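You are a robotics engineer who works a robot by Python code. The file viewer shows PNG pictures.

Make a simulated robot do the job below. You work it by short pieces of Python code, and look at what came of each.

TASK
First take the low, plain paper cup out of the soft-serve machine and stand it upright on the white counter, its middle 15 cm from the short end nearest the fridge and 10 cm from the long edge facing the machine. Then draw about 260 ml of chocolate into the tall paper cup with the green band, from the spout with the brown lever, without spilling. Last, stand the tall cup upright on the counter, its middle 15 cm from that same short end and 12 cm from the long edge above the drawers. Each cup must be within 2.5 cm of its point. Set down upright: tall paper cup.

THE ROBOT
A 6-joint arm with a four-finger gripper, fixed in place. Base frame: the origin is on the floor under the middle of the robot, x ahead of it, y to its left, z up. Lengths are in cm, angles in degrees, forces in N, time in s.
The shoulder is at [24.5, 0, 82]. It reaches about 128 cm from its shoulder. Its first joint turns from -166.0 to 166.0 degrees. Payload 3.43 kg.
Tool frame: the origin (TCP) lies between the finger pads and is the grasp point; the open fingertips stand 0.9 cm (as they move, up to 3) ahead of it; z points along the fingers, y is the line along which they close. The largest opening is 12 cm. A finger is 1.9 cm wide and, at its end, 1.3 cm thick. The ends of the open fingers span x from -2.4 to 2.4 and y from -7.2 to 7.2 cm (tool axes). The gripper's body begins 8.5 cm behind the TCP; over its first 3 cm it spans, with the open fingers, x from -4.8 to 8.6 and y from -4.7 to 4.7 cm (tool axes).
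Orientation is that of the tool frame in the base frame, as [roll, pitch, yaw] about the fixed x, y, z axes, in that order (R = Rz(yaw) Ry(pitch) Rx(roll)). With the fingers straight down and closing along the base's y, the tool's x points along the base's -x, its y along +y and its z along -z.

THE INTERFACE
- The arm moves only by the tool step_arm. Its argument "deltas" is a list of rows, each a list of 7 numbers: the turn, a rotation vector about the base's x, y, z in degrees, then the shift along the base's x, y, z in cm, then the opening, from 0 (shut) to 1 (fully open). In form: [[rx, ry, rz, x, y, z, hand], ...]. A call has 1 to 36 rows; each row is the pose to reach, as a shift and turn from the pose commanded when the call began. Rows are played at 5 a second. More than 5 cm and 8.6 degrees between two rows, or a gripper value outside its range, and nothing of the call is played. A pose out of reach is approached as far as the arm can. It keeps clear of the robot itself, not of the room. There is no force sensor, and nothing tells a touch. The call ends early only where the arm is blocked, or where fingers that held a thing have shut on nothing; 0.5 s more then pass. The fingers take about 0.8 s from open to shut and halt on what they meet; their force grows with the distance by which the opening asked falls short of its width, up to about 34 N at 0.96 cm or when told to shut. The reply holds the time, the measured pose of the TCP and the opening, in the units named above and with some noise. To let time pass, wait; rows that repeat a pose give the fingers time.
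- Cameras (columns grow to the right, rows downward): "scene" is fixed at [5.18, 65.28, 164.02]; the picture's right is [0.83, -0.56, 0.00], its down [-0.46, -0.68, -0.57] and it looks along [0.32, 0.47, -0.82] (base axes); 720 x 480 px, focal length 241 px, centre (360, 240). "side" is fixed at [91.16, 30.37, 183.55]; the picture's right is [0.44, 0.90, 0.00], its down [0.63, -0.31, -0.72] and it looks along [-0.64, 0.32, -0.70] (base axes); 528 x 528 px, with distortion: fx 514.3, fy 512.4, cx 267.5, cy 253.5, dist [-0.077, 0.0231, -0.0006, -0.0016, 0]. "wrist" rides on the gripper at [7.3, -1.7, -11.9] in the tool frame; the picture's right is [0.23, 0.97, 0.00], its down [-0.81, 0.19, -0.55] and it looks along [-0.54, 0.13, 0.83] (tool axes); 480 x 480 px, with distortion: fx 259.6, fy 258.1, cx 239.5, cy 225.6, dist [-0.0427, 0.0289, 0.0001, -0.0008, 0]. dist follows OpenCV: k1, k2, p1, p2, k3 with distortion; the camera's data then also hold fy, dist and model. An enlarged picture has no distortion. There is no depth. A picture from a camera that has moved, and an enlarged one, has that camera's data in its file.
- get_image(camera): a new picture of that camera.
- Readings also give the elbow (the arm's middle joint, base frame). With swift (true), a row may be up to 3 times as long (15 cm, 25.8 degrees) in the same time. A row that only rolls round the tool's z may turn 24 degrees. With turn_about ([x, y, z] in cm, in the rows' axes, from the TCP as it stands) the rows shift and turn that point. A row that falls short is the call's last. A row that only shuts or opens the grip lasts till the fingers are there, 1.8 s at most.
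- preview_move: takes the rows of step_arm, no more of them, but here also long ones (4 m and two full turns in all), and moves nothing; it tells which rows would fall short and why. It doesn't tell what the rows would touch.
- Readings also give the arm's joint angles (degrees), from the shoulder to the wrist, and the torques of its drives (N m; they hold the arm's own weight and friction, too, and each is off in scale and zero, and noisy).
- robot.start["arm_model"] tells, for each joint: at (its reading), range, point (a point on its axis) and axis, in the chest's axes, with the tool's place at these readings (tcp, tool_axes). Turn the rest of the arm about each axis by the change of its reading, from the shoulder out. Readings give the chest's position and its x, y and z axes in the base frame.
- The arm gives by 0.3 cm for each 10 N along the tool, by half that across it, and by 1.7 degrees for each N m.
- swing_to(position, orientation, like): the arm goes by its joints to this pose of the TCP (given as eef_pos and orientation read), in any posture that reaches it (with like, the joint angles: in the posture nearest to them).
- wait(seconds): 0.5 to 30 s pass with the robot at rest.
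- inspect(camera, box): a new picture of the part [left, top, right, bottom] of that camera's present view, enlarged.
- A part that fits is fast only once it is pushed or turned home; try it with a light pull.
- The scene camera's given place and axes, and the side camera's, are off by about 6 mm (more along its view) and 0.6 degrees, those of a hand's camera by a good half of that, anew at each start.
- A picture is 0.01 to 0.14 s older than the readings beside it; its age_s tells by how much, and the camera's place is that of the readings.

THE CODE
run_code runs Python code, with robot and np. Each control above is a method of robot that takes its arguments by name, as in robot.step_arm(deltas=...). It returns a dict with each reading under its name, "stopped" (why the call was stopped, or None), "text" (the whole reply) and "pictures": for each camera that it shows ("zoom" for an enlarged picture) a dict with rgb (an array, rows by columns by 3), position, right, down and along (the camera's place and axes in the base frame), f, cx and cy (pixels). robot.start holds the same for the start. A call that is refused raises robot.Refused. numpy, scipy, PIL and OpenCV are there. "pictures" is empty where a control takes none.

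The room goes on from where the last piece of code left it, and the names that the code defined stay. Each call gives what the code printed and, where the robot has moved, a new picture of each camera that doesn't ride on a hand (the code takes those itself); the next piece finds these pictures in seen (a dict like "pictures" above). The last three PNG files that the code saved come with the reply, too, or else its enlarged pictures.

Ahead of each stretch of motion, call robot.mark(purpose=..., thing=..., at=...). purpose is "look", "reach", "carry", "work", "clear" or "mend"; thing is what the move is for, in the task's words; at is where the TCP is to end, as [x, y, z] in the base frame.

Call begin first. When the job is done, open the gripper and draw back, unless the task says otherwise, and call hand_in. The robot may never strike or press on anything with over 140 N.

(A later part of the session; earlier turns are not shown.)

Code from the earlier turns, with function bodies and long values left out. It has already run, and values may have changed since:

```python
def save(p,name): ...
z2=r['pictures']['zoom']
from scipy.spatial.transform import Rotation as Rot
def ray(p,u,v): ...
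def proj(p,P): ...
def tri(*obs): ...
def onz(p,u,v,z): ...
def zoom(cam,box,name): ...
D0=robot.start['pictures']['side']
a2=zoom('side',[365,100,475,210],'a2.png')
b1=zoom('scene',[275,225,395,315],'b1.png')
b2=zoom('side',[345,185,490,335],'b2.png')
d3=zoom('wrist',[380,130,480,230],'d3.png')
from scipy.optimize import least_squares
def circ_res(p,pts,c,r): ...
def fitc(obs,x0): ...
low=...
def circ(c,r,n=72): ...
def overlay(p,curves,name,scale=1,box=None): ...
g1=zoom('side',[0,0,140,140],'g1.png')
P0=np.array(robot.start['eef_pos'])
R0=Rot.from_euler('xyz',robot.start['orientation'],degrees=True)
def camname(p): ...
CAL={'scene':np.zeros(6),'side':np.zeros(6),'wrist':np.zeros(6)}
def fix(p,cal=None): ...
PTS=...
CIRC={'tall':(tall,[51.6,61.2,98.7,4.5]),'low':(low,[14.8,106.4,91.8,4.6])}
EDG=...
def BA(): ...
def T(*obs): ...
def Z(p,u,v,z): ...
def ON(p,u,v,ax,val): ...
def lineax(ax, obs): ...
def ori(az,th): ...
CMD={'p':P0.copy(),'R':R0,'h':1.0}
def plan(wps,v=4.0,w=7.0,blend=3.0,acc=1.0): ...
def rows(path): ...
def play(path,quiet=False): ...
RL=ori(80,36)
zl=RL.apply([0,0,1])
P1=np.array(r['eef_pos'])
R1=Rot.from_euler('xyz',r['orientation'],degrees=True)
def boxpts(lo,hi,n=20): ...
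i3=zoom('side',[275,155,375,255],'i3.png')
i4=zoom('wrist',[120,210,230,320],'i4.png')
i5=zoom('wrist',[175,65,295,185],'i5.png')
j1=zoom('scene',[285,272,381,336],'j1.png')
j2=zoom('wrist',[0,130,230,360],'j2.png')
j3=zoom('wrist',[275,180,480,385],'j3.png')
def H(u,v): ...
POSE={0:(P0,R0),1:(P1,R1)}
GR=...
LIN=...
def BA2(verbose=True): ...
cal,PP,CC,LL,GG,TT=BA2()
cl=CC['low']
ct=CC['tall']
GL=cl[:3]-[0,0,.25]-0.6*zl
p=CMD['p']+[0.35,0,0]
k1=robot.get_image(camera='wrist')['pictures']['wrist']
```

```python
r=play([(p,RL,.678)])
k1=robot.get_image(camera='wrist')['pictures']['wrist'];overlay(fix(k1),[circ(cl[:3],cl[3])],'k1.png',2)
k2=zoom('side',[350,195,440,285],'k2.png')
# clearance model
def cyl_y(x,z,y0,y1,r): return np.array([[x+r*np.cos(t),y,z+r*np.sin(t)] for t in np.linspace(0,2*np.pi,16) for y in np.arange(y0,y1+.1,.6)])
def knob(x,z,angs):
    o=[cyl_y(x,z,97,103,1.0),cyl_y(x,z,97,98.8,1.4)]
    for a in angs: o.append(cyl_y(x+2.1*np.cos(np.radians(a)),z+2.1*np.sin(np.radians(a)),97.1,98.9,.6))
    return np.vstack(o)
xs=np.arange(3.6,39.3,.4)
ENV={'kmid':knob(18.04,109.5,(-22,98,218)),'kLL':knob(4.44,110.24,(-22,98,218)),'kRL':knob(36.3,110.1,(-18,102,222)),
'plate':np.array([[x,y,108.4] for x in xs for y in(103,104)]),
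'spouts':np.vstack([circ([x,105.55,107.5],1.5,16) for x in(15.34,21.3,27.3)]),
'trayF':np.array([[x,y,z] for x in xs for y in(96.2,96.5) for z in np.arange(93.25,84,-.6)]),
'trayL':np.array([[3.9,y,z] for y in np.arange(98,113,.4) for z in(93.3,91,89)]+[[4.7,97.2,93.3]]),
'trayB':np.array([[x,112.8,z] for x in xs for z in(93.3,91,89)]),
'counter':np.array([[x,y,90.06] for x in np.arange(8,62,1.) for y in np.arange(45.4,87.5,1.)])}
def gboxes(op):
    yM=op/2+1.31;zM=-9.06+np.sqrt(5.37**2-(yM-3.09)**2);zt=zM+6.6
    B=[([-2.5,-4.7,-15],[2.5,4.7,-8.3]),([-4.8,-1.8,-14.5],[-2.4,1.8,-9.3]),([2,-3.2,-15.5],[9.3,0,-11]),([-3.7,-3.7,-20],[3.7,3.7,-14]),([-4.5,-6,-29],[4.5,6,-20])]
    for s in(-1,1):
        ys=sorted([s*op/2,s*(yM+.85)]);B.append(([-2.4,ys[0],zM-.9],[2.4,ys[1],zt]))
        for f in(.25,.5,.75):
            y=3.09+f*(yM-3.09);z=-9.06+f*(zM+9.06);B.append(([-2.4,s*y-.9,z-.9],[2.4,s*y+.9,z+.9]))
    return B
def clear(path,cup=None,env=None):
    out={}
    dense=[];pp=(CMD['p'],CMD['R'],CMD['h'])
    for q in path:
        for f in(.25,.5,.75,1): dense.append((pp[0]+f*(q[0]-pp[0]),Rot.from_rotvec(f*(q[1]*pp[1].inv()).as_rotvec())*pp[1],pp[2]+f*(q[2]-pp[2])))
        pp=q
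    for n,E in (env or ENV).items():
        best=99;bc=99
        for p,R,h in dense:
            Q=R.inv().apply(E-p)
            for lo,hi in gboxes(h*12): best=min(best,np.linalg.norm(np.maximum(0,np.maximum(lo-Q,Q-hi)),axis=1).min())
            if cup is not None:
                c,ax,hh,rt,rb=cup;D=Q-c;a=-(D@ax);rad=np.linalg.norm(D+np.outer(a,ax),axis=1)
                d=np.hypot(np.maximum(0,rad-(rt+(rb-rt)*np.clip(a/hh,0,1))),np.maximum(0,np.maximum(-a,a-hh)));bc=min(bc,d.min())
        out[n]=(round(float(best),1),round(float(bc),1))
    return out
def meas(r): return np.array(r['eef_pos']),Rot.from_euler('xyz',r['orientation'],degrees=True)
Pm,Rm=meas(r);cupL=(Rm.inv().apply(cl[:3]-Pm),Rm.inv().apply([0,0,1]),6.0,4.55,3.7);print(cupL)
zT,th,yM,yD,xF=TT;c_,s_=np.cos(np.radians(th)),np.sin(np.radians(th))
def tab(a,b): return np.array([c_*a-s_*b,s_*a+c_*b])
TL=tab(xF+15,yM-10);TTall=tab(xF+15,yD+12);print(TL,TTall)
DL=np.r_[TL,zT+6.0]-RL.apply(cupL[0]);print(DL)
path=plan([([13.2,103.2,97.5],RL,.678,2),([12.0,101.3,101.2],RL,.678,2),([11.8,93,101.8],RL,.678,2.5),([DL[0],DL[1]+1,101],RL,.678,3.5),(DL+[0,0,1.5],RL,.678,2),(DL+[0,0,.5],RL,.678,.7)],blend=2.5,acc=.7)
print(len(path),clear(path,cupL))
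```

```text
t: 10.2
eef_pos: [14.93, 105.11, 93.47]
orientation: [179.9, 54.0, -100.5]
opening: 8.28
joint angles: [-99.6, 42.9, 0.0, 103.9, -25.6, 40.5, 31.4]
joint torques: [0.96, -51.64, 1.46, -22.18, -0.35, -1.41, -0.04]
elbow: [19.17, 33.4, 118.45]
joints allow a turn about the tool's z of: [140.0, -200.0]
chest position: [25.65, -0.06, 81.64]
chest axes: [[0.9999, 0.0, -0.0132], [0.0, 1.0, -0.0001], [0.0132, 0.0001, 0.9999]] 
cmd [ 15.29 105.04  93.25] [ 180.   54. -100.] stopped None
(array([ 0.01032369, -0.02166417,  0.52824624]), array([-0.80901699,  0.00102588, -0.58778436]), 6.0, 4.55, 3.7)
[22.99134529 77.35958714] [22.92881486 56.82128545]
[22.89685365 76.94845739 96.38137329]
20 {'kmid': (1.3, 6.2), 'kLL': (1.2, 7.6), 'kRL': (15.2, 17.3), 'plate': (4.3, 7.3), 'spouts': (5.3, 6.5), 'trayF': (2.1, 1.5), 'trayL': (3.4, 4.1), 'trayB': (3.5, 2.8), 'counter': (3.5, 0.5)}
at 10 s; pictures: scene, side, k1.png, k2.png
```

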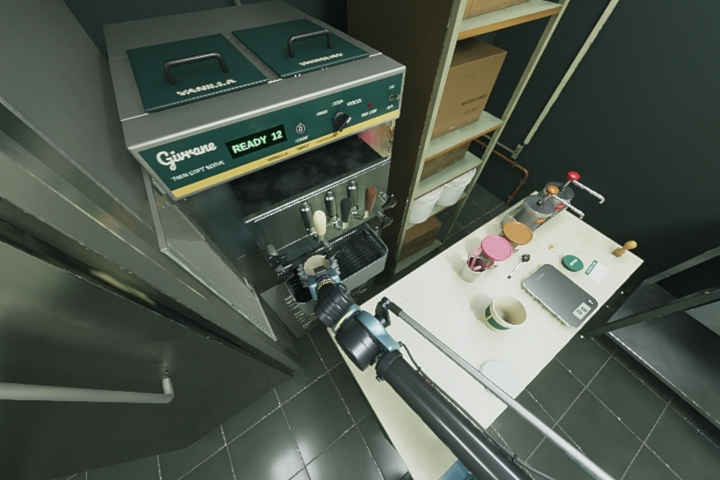

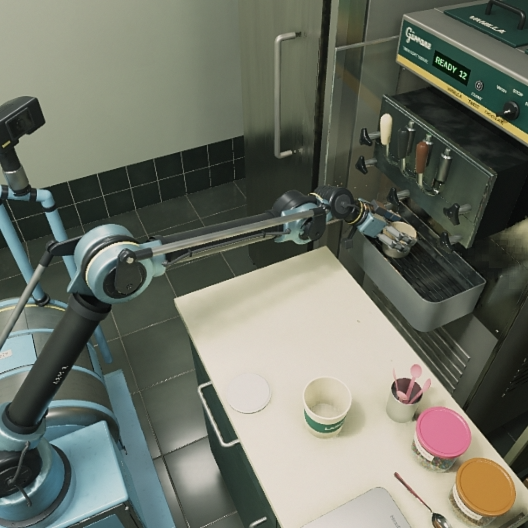

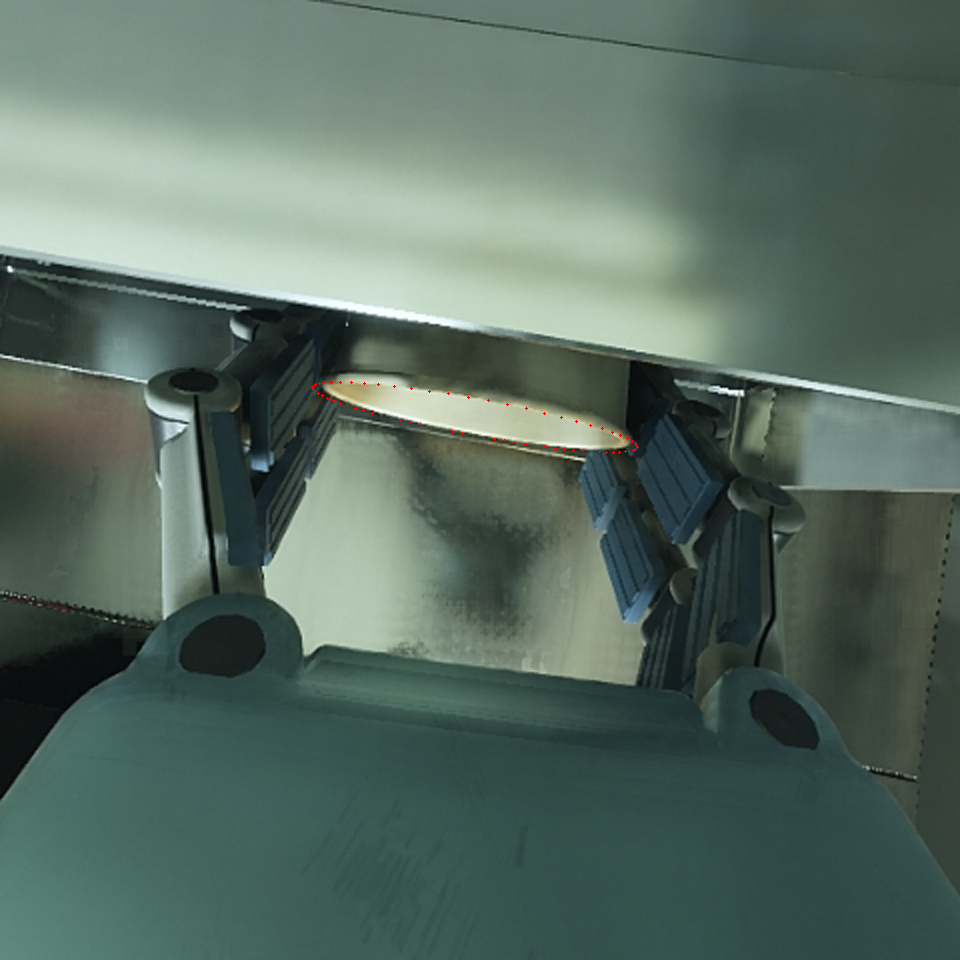

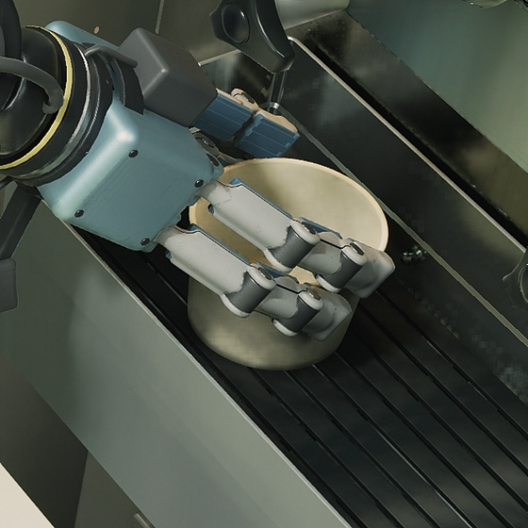

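```python
robot.mark(purpose='carry',thing='low plain paper cup',at=list(map(float,DL)))
path=plan([([13.6,103.2,97.3],RL,.678,2),([12.4,101.2,100.9],RL,.678,2)],blend=2.5,acc=.7)
print(clear(path,cupL))
r=play(path)
Pm,Rm=meas(r);cc=Pm+Rm.apply(cupL[0])
k1=robot.get_image(camera='wrist')['pictures']['wrist'];overlay(fix(k1),[circ(cc,cl[3]),circ(cc-[0,0,6],3.65)],'k1.png',2)
k2=zoom('side',[330,150,450,270],'k2.png')
```

```text
{'kmid': (1.1, 7.0), 'kLL': (1.0, 8.5), 'kRL': (16.1, 19.0), 'plate': (4.1, 7.8), 'spouts': (5.1, 6.9), 'trayF': (2.1, 1.9), 'trayL': (3.7, 5.1), 'trayB': (3.5, 2.8), 'counter': (3.5, 11.4)}
t: 12.3
eef_pos: [12.12, 101.09, 101.11]
orientation: [179.4, 54.0, -100.7]
opening: 8.14
joint angles: [-101.9, 36.8, 0.0, 98.3, -27.8, 41.5, 34.6]
joint torques: [1.42, -47.99, 1.43, -22.37, -0.51, -1.5, -0.05]
elbow: [18.27, 29.24, 121.97]
joints allow a turn about the tool's z of: [140.0, -200.0]
chest position: [25.65, -0.06, 81.64]
chest axes: [[0.9999, 0.0, -0.0132], [0.0, 1.0, -0.0001], [0.0132, 0.0001, 0.9999]] 
cmd [ 12.4 101.2 100.9] [ 180.   54. -100.] stopped None
at 12 s; pictures: scene, side, k1.png, k2.png
```

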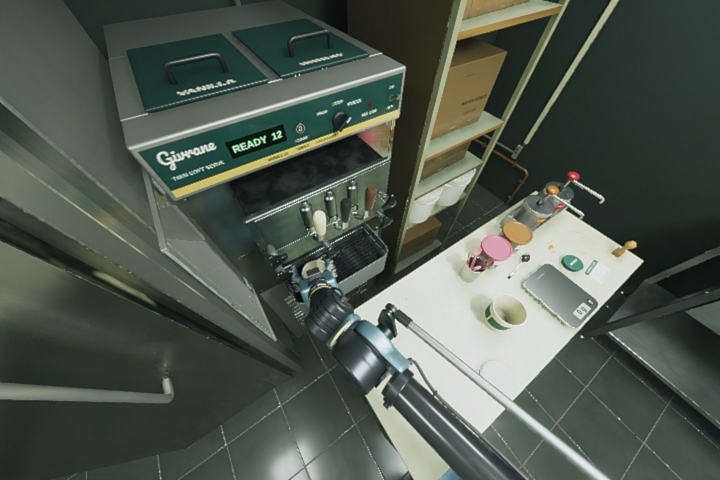

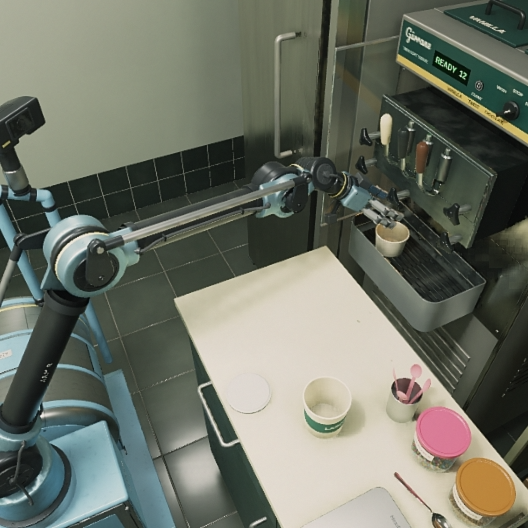

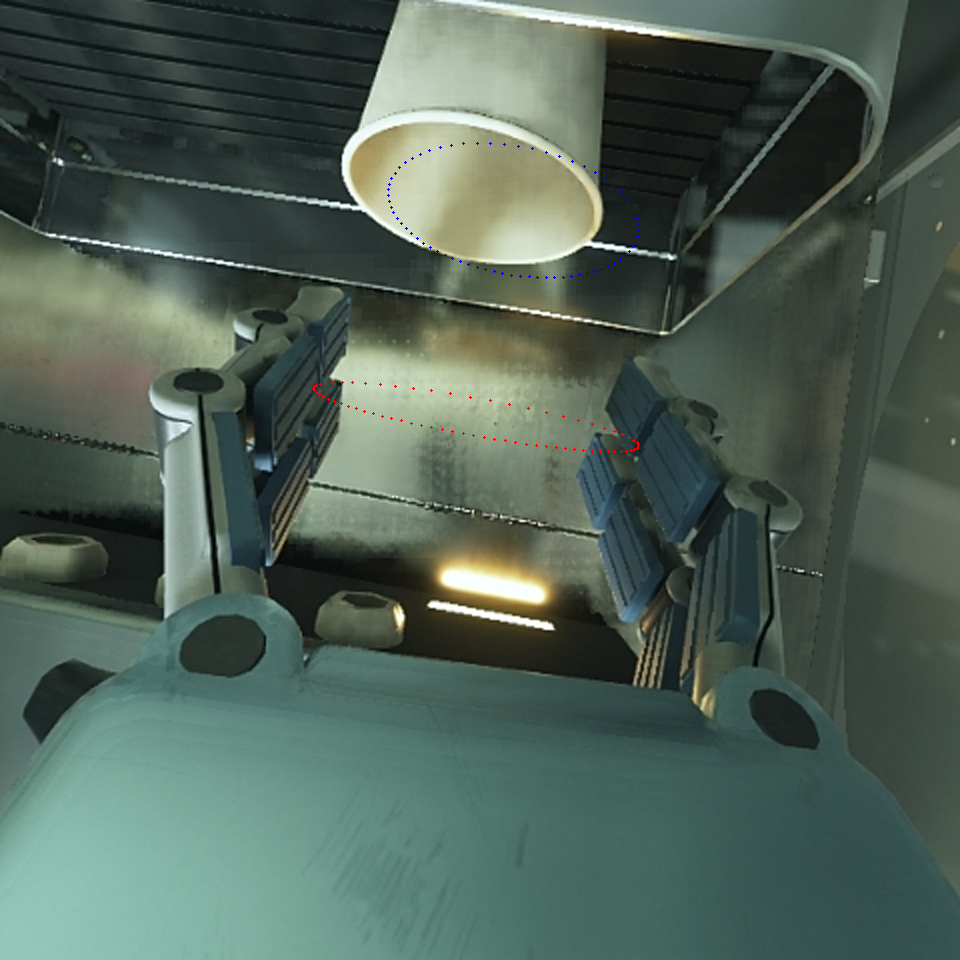

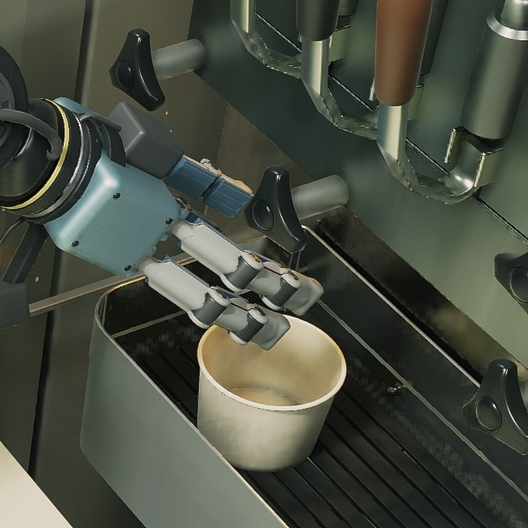

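```python
cl2,e=fitc([(fix(k1),[H(342,165),H(430,110),H(540,139),H(604,210),H(510,264),H(400,230)]),(fix(k2),[(196,355),(347,368),(275,411),(225,397),(325,330)])],cl);print(cl2,e)
print('spouts',T((k1,*H(365,601)),(i4,*H(767,431))),ON(k1,*H(57,540),2,107.6),ON(k1,*H(57,540),1,105.55))
for th_ in(36,40):
  for dz in(1.2,1.6,2.0):
    R_=ori(80,th_);G=cl2[:3]-[0,0,dz]-0.9*R_.apply([0,0,1])
    print(th_,dz,G.round(2),clear(plan([((CMD['p']+G)/2+[0,0,-.3],R_,.85),(G,R_,.9)],v=2,acc=.7)+[(G,R_,.65)]))
overlay(fix(k1),[circ(cl2[:3],cl2[3])],'k1.png',1)
```

```text
[ 13.75 104.23  92.86   4.57] 0.23
spouts (array([ 15.45, 106.33, 107.69]), [0.0, 0.0]) [ 27.74 106.1  107.6 ] [ 27.28 105.55 107.45]
36 1.2 [ 13.62 103.51  92.19] {'kmid': (1.1, 99.0), 'kLL': (1.1, 99.0), 'kRL': (16.1, 99.0), 'plate': (4.1, 99.0), 'spouts': (5.2, 99.0), 'trayF': (0.2, 99.0), 'trayL': (1.3, 99.0), 'trayB': (4.9, 99.0), 'counter': (1.7, 99.0)}
36 1.6 [ 13.62 103.51  91.79] {'kmid': (1.1, 99.0), 'kLL': (1.1, 99.0), 'kRL': (16.1, 99.0), 'plate': (4.1, 99.0), 'spouts': (5.2, 99.0), 'trayF': (0.0, 99.0), 'trayL': (1.2, 99.0), 'trayB': (5.0, 99.0), 'counter': (1.4, 99.0)}
36 2.0 [ 13.62 103.51  91.39] {'kmid': (1.1, 99.0), 'kLL': (1.1, 99.0), 'kRL': (16.1, 99.0), 'plate': (4.1, 99.0), 'spouts': (5.2, 99.0), 'trayF': (0.0, 99.0), 'trayL': (1.2, 99.0), 'trayB': (5.0, 99.0), 'counter': (1.1, 99.0)}
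40 1.2 [ 13.63 103.55  92.24] {'kmid': (1.1, 99.0), 'kLL': (1.1, 99.0), 'kRL': (16.0, 99.0), 'plate': (4.1, 99.0), 'spouts': (5.2, 99.0), 'trayF': (0.6, 99.0), 'trayL': (1.4, 99.0), 'trayB': (4.9, 99.0), 'counter': (2.6, 99.0)}
40 1.6 [ 13.63 103.55  91.84] {'kmid': (1.1, 99.0), 'kLL': (1.1, 99.0), 'kRL': (16.0, 99.0), 'plate': (4.1, 99.0), 'spouts': (5.2, 99.0), 'trayF': (0.3, 99.0), 'trayL': (1.3, 99.0), 'trayB': (4.9, 99.0), 'counter': (2.2, 99.0)}
40 2.0 [ 13.63 103.55  91.44] {'kmid': (1.1, 99.0), 'kLL': (1.1, 99.0), 'kRL': (16.1, 99.0), 'plate': (4.1, 99.0), 'spouts': (5.2, 99.0), 'trayF': (0.0, 99.0), 'trayL': (1.2, 99.0), 'trayB': (4.9, 99.0), 'counter': (1.9, 99.0)}
at 12 s; pictures: k1.png
```

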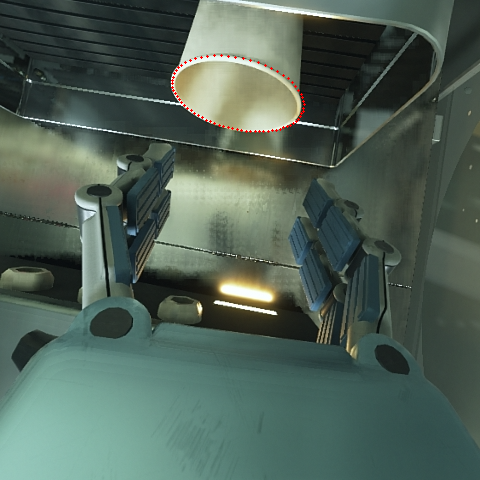

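```python
cl2=np.array([13.8,104.15,93.0,4.55])
RL2=ori(80,43);G=cl2[:3]-[0,0,1.4]-0.5*RL2.apply([0,0,1])
Gc=G+[.3,0,-.1]
path=plan([([13.2,102.4,97.3],ori(80,39),.9),(Gc,RL2,.9)],v=2,acc=.6)
cc=clear(path+[(Gc,RL2,.63)]);print(G,len(path),cc)
print(clear(path,env={'cup':circ(cl2[:3]+[.3,0,0],4.55)}))
if min(v[0] for v in cc.values())>=0.7:
    robot.mark(purpose='mend',thing='low plain paper cup',at=list(map(float,G)))
    r=play(path)
    k1=robot.get_image(camera='wrist')['pictures']['wrist'];overlay(fix(k1),[circ(cl2[:3],cl2[3])],'k1.png',2)
    k2=zoom('side',[340,190,440,290],'k2.png')
    k3=zoom('scene',[272,238,362,298],'k3.png')
```

```text
[ 13.73650088 103.7898786   91.94099918] 9 {'kmid': (1.1, 99.0), 'kLL': (1.1, 99.0), 'kRL': (15.2, 99.0), 'plate': (4.1, 99.0), 'spouts': (5.2, 99.0), 'trayF': (0.7, 99.0), 'trayL': (1.8, 99.0), 'trayB': (4.6, 99.0), 'counter': (3.0, 99.0)}
{'cup': (0.6, 99.0)}
t: 14.3
eef_pos: [13.71, 103.76, 92.01]
orientation: [179.7, 47.5, -100.4]
opening: 10.75
joint angles: [-100.1, 43.6, 0.0, 102.4, -21.2, 46.3, 28.6]
joint torques: [1.27, -51.55, 1.45, -22.55, -0.38, -1.28, 0.03]
elbow: [18.54, 33.42, 118.01]
joints allow a turn about the tool's z of: [140.0, -200.0]
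chest position: [25.65, -0.06, 81.64]
chest axes: [[0.9999, 0.0, -0.0132], [0.0, 1.0, -0.0001], [0.0132, 0.0001, 0.9999]] 
cmd [ 14.04 103.79  91.84] [ 180.   47. -100.] stopped None
at 14 s; pictures: scene, side, k1.png, k2.png, k3.png
```

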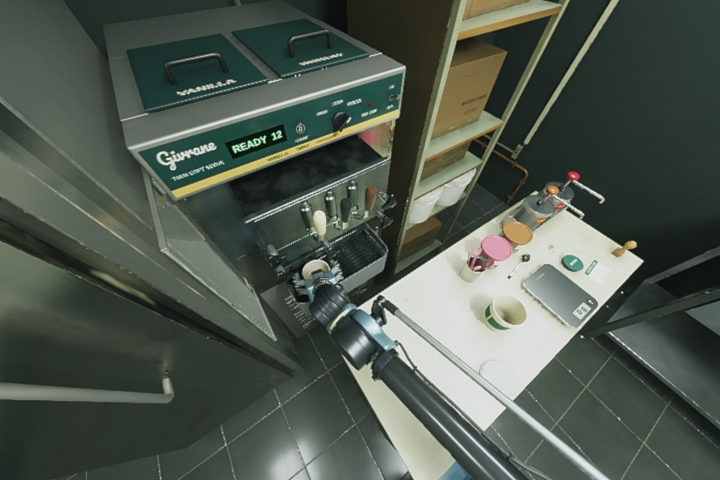

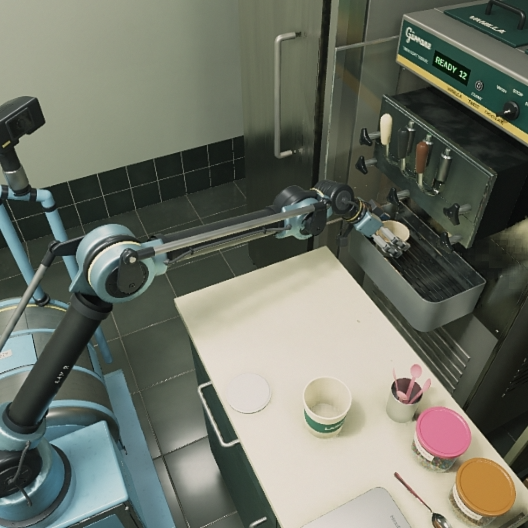

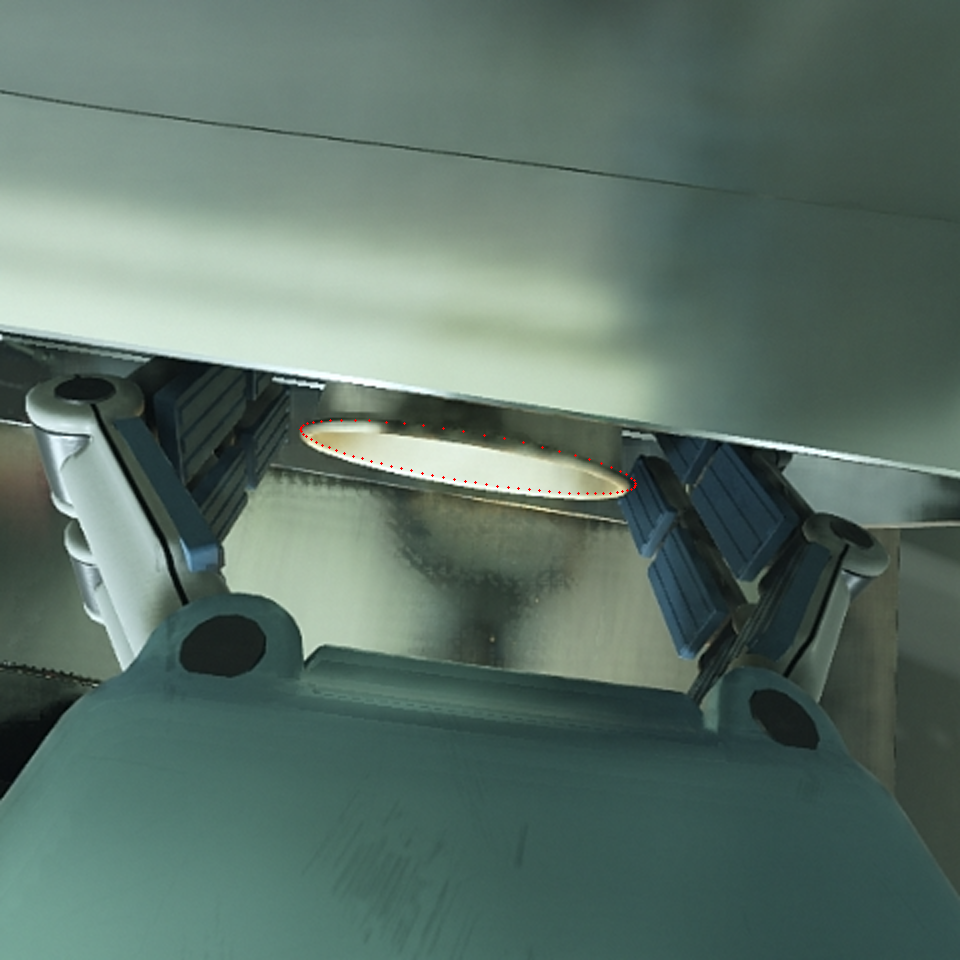

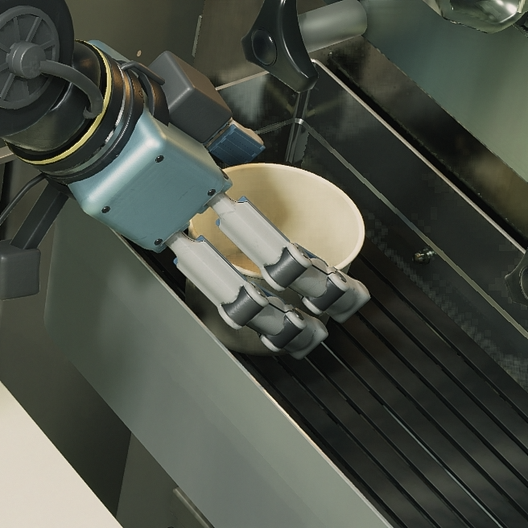

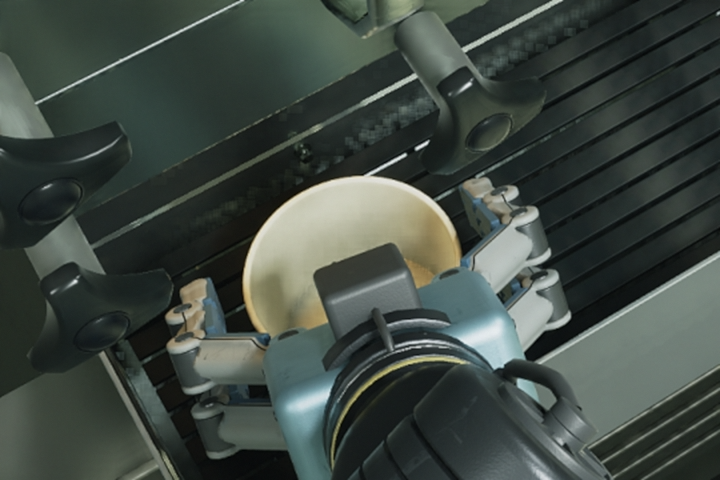

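```python
r=play([(Gc,RL2,.8),(Gc,RL2,.71),(Gc,RL2,.64)])
k1=robot.get_image(camera='wrist')['pictures']['wrist'];overlay(fix(k1),[circ(cl2[:3],cl2[3])],'k1.png',2)
k2=zoom('side',[340,190,440,290],'k2.png')
k3=zoom('scene',[272,238,362,298],'k3.png')
```

```text
t: 15.7
eef_pos: [13.66, 103.76, 92.1]
orientation: [179.7, 47.0, -100.4]
opening: 7.81
joint angles: [-100.1, 43.7, 0.0, 102.1, -20.9, 46.7, 28.3]
joint torques: [0.87, -51.09, 1.2, -20.84, -0.2, -1.04, -0.03]
elbow: [18.47, 33.71, 117.96]
joints allow a turn about the tool's z of: [140.0, -200.0]
chest position: [25.65, -0.07, 81.64]
chest axes: [[0.9999, 0.0, -0.0132], [0.0, 1.0, 0.0], [0.0132, 0.0, 0.9999]] 
cmd [ 14.04 103.79  91.84] [ 180.   47. -100.] stopped None
at 16 s; pictures: scene, side, k1.png, k2.png, k3.png
```

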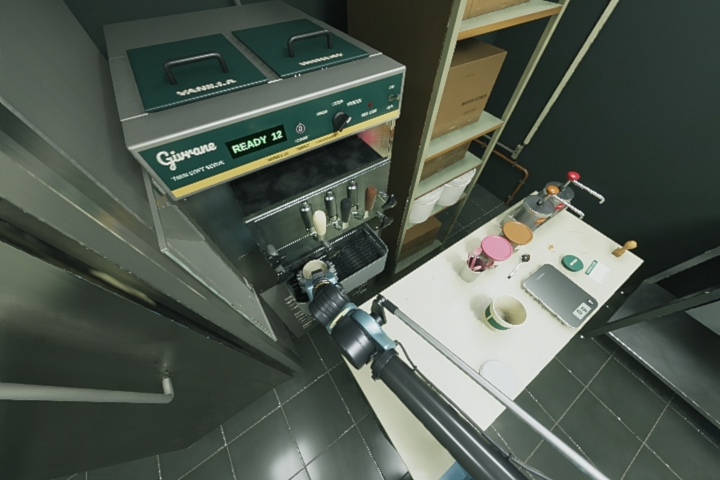

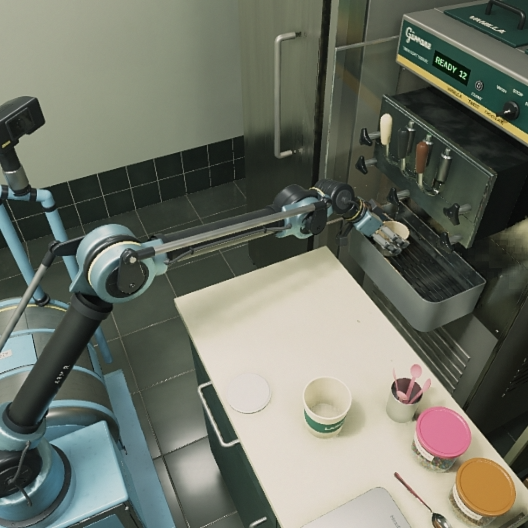

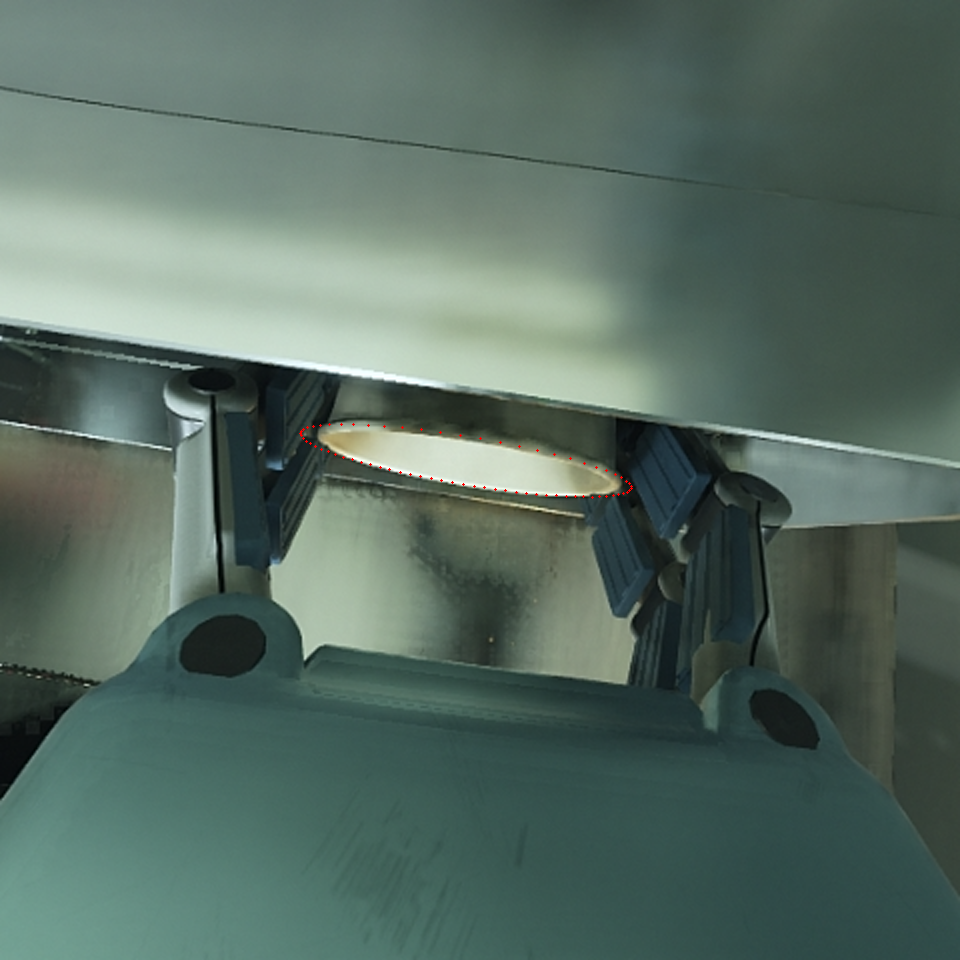

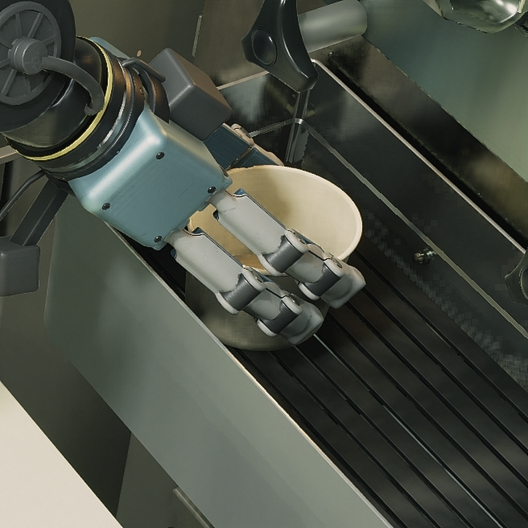

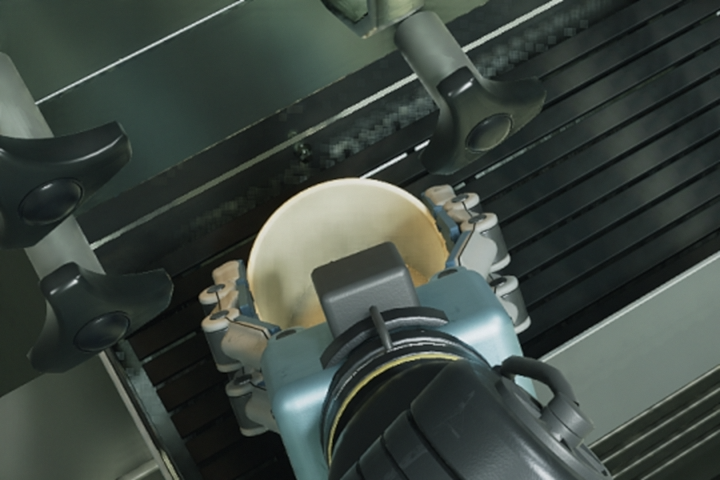

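```python
Pm,Rm=meas(r);cupL=(Rm.inv().apply([13.75,104.1,93.1]-Pm),Rm.inv().apply([0,0,1]),6.0,4.55,3.7)
DL=np.r_[TL,zT+6.0]-RL2.apply(cupL[0]);print(DL)
hL=.64
best=None
for x in(12.2,12.5,12.8):
  for y in(100.4,100.8,101.2):
    path=plan([([13.3,102.9,95.6],RL2,hL,1.8),([x,y,99.3],RL2,hL,1.8)],blend=2.5,acc=.6);c=clear(path,cupL,{k:ENV[k] for k in('kmid','kLL','trayF')})
    sc=min(c['kmid'][0],c['kLL'][0],c['trayF'][1])
    if best is None or sc>best[0]: best=(sc,x,y,path,c)
print(best[:3],best[4])
if best[0]>=.8:
    robot.mark(purpose='carry',thing='low plain paper cup',at=list(map(float,DL)))
    r=play(best[3])
    Pm,Rm=meas(r);cc=Pm+Rm.apply(cupL[0])
    k1=robot.get_image(camera='wrist')['pictures']['wrist'];overlay(fix(k1),[circ(cc,cl[3]),circ(cc-[0,0,6],3.65)],'k1.png',2)
    k2=zoom('side',[330,150,450,270],'k2.png')
```

```text
[22.90593306 77.01867831 95.06243294]
(1.3, 12.2, 100.8) {'kmid': (1.7, 7.3), 'kLL': (1.4, 8.7), 'trayF': (1.0, 1.3)}
t: 17.8
eef_pos: [11.77, 100.69, 99.3]
orientation: [179.8, 46.9, -100.2]
opening: 7.7
joint angles: [-101.7, 38.7, 0.0, 96.1, -22.2, 47.3, 30.4]
joint torques: [1.78, -48.81, 1.46, -22.08, -0.4, -1.43, -0.05]
elbow: [18.07, 30.49, 121.01]
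joints allow a turn about the tool's z of: [140.0, -200.0]
chest position: [25.65, -0.06, 81.64]
chest axes: [[0.9999, 0.0, -0.0132], [0.0, 1.0, -0.0001], [0.0132, 0.0001, 0.9999]] 
cmd [ 12.2 100.8  99.3] [ 180.   47. -100.] stopped None
at 18 s; pictures: scene, side, k1.png, k2.png
```

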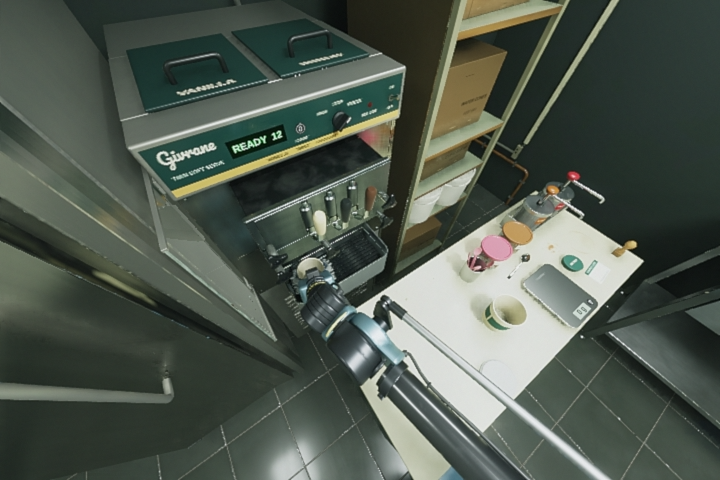

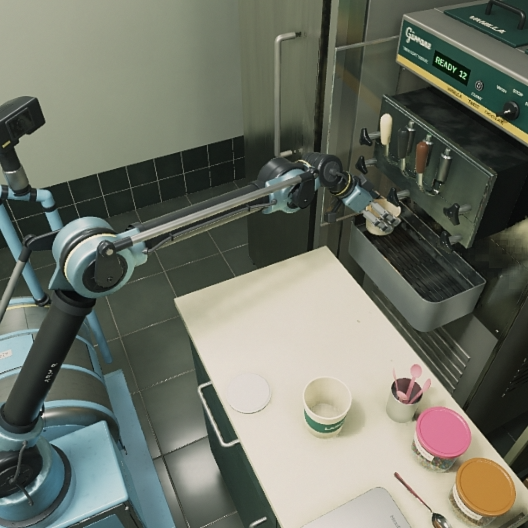

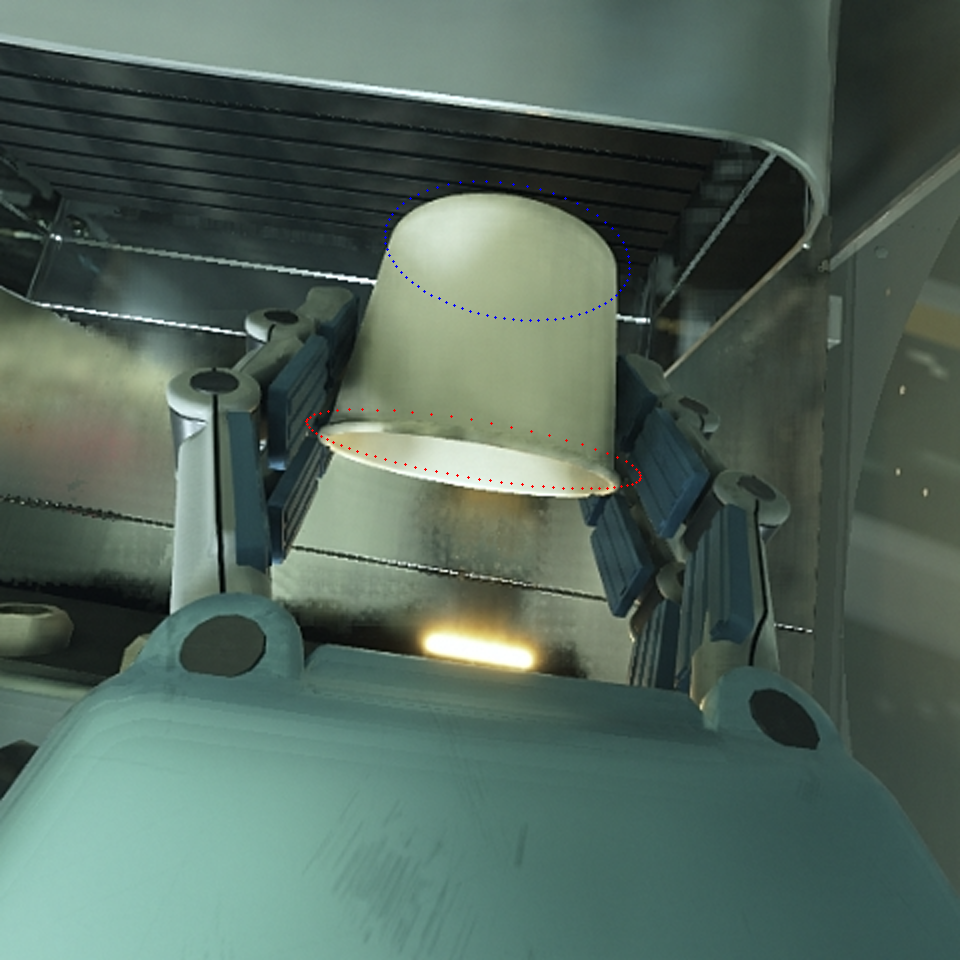

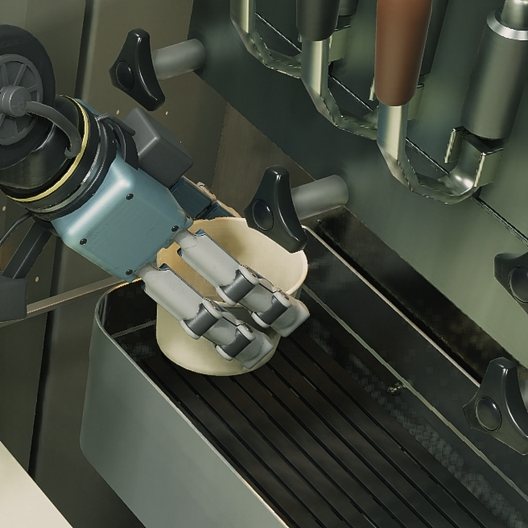

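```python
Dc=DL+[.25,0,0]
path=plan([([12.2,93,100.3],RL2,hL,2.5),([Dc[0],Dc[1]+1,99.5],RL2,hL,3.2),(Dc+[0,0,1.2],RL2,hL,1.8),(Dc+[0,0,0.0],RL2,hL,.6)],blend=2.5,acc=.6)
print(len(path),clear(path,cupL))
r=play(path)
Pm,Rm=meas(r);cc=Pm+Rm.apply(cupL[0]);print(cc)
k1=robot.get_image(camera='wrist')['pictures']['wrist'];overlay(fix(k1),[circ(cc,cl[3]),circ([*cc[:2],zT],3.65)],'k1.png',2)
u,v=proj(fix(D0),cc)[0];k2=zoom('side',[int(u-55),int(v-45),int(u+45),int(v+55)],'k2.png');overlay(fix(k2),[circ([*TL,zT],3.65)],'k2.png',2)
```

```text
17 {'kmid': (1.7, 6.4), 'kLL': (1.4, 8.0), 'kRL': (15.9, 17.1), 'plate': (5.1, 7.7), 'spouts': (6.4, 7.0), 'trayF': (3.0, 1.2), 'trayL': (3.5, 4.2), 'trayB': (9.7, 8.1), 'counter': (1.5, 0.0)}
t: 21.5
eef_pos: [22.74, 77.03, 95.12]
orientation: [179.7, 47.0, -100.3]
opening: 7.75
joint angles: [-96.0, 11.4, 0.0, 115.2, -17.1, 45.4, 22.9]
joint torques: [1.31, -30.4, 1.34, -20.96, -0.32, -1.33, 0.01]
elbow: [23.24, 10.09, 130.86]
joints allow a turn about the tool's z of: [150.0, -190.0]
chest position: [25.65, -0.06, 81.64]
chest axes: [[0.9999, 0.0, -0.0132], [0.0, 1.0, -0.0001], [0.0132, 0.0001, 0.9999]] 
cmd [23.16 77.02 95.06] [ 180.   47. -100.] stopped None
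[22.82940645 77.37015656 96.12      ]
at 22 s; pictures: scene, side, k1.png, k2.png
```

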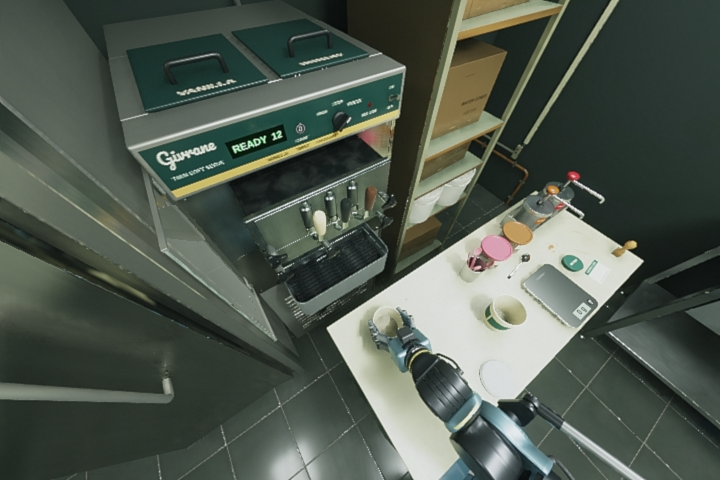

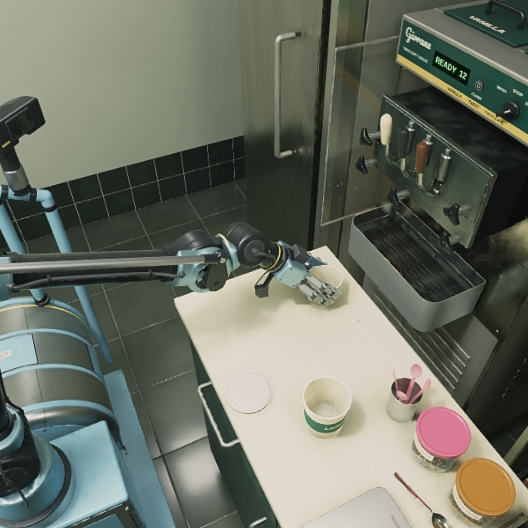

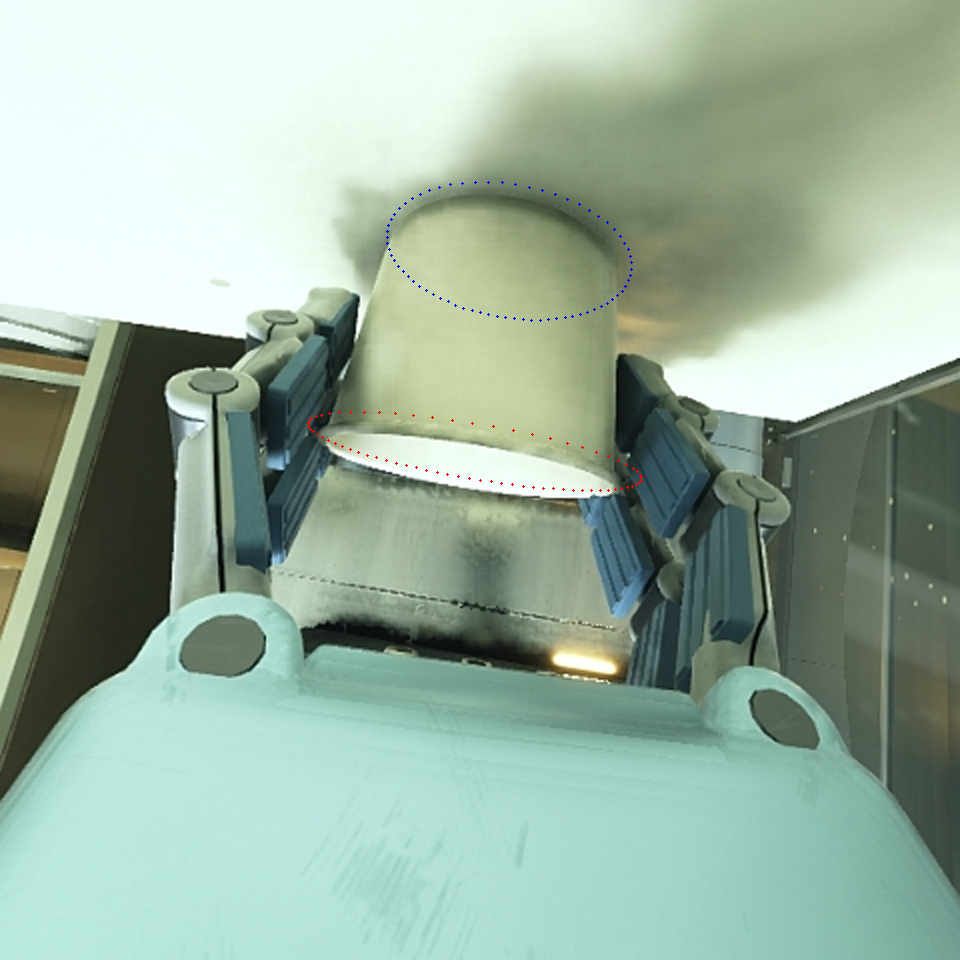

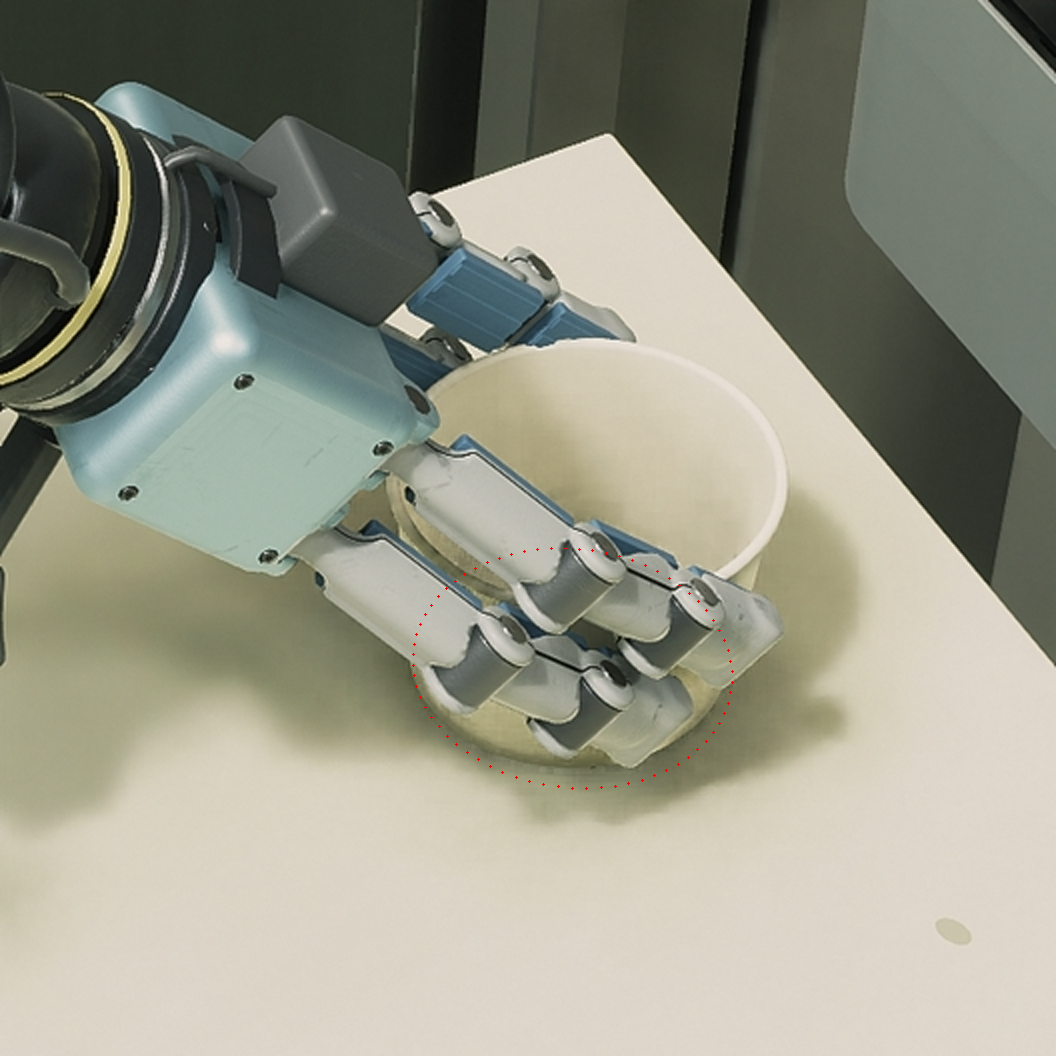

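```python
def cuppts(c,zb,h,rt,rb): return np.vstack([circ([c[0],c[1],zb+h*f],rb+(rt-rb)*f,48) for f in np.linspace(0,1,8)])
ENV2={'low':cuppts(TL,zT,6,4.55,3.65),'tall':cuppts(ct,zT,9.45,4.47,3.6),'counter':ENV['counter']}
p=CMD['p']+[0,0,-.25]
r=play([(p,RL2,hL)],quiet=True)
RT=ori(72,30);zt=RT.apply([0,0,1]);GT=ct[:3]-[0,0,3.0]-1.0*zt;GTc=GT+[.3,0,-.1]
up=p-7*RL2.apply([0,0,1])+[0,0,2]
robot.mark(purpose='clear',thing='low plain paper cup',at=list(map(float,up)))
save_h=CMD['h'];CMD['h']=.92
path=plan([(up,RL2,.95,2.5),([33,62,106],ori(77,38),.97,4),(GTc-8*zt+[-.5,0,3.5],RT,.97,3.5),(GTc-4*zt+[0,0,.8],RT,.97,2.5),(GTc,RT,.95,1.5)],blend=3,acc=.8)
print(len(path),clear(path,env=ENV2));CMD['h']=save_h
n=next(i for i,q in enumerate(path) if q[0][2]>up[2]-.8)
print(n,robot.preview_move(deltas=rows(path))['text'])
```

```text
22 {'low': (0.8, 99.0), 'tall': (1.0, 99.0), 'counter': (2.1, 99.0)}
4 every row is in reach
at 22 s; pictures: scene, side
```

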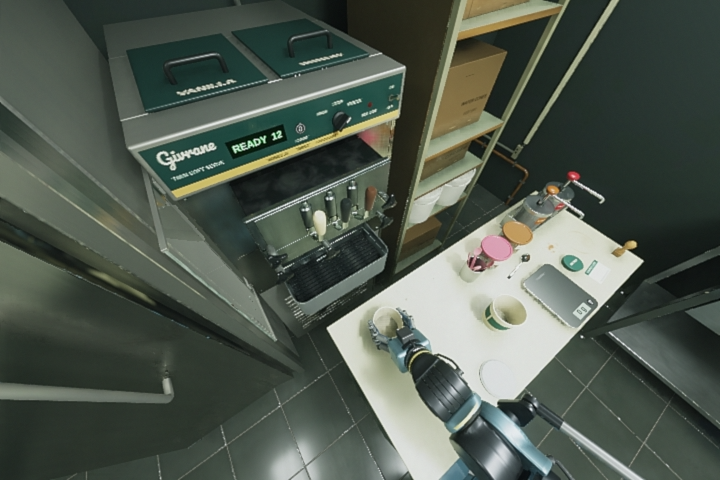

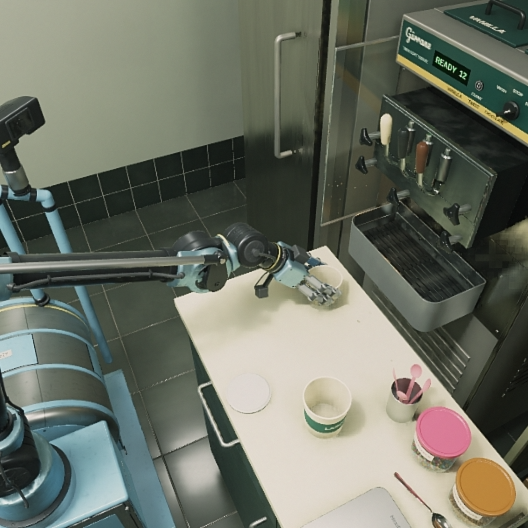

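```python
CMD['h']=.92;pa=plan([(up,RL2,.95,2.5)],acc=.9);CMD['h']=hL
robot.mark(purpose='clear',thing='low plain paper cup',at=list(map(float,up)))
r=play([(p,RL2,.76),(p,RL2,.92)]+pa,quiet=True)
path=plan([([34,61,105.5],ori(77,38),.97,4),(GTc-8*zt+[-.5,0,3.5],RT,.97,3.5),(GTc-4*zt+[0,0,.8],RT,.97,2.5),(GTc,RT,.97,1.5)],blend=3,acc=.9)
c=clear(path,env=ENV2);print(c)
assert min(v[0] for v in c.values())>.8
robot.mark(purpose='reach',thing='tall paper cup with the green band',at=list(map(float,GT)))
r=play(path)
k1=robot.get_image(camera='wrist')['pictures']['wrist'];overlay(fix(k1),[circ(ct[:3],ct[3]),circ([*ct[:2],zT],3.6)],'k1.png',2)
k2=zoom('side',[260,350,380,470],'k2.png')
k3=zoom('scene',[350,295,440,355],'k3.png');overlay(fix(k3),[circ([*TL,zT+6],4.54)],'k3.png',1)
```

```text
{'low': (4.7, 99.0), 'tall': (1.1, 99.0), 'counter': (4.2, 99.0)}
t: 28.5
eef_pos: [51.5, 60.04, 97.02]
orientation: [179.6, 60.2, -108.2]
opening: 11.63
joint angles: [-64.5, -4.8, 0.0, 119.8, 13.1, 30.4, -15.6]
joint torques: [1.35, -20.55, 1.41, -20.8, 0.47, -1.64, -0.01]
elbow: [22.8, -3.63, 131.44]
joints allow a turn about the tool's z of: [190.0, -150.0]
chest position: [25.65, -0.06, 81.64]
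chest axes: [[0.9999, 0.0, -0.0133], [0.0, 1.0, -0.0001], [0.0133, 0.0001, 0.9999]] 
cmd [51.55 60.09 96.91] [-180.   60. -108.] stopped None
at 29 s; pictures: scene, side, k1.png, k2.png, k3.png
```

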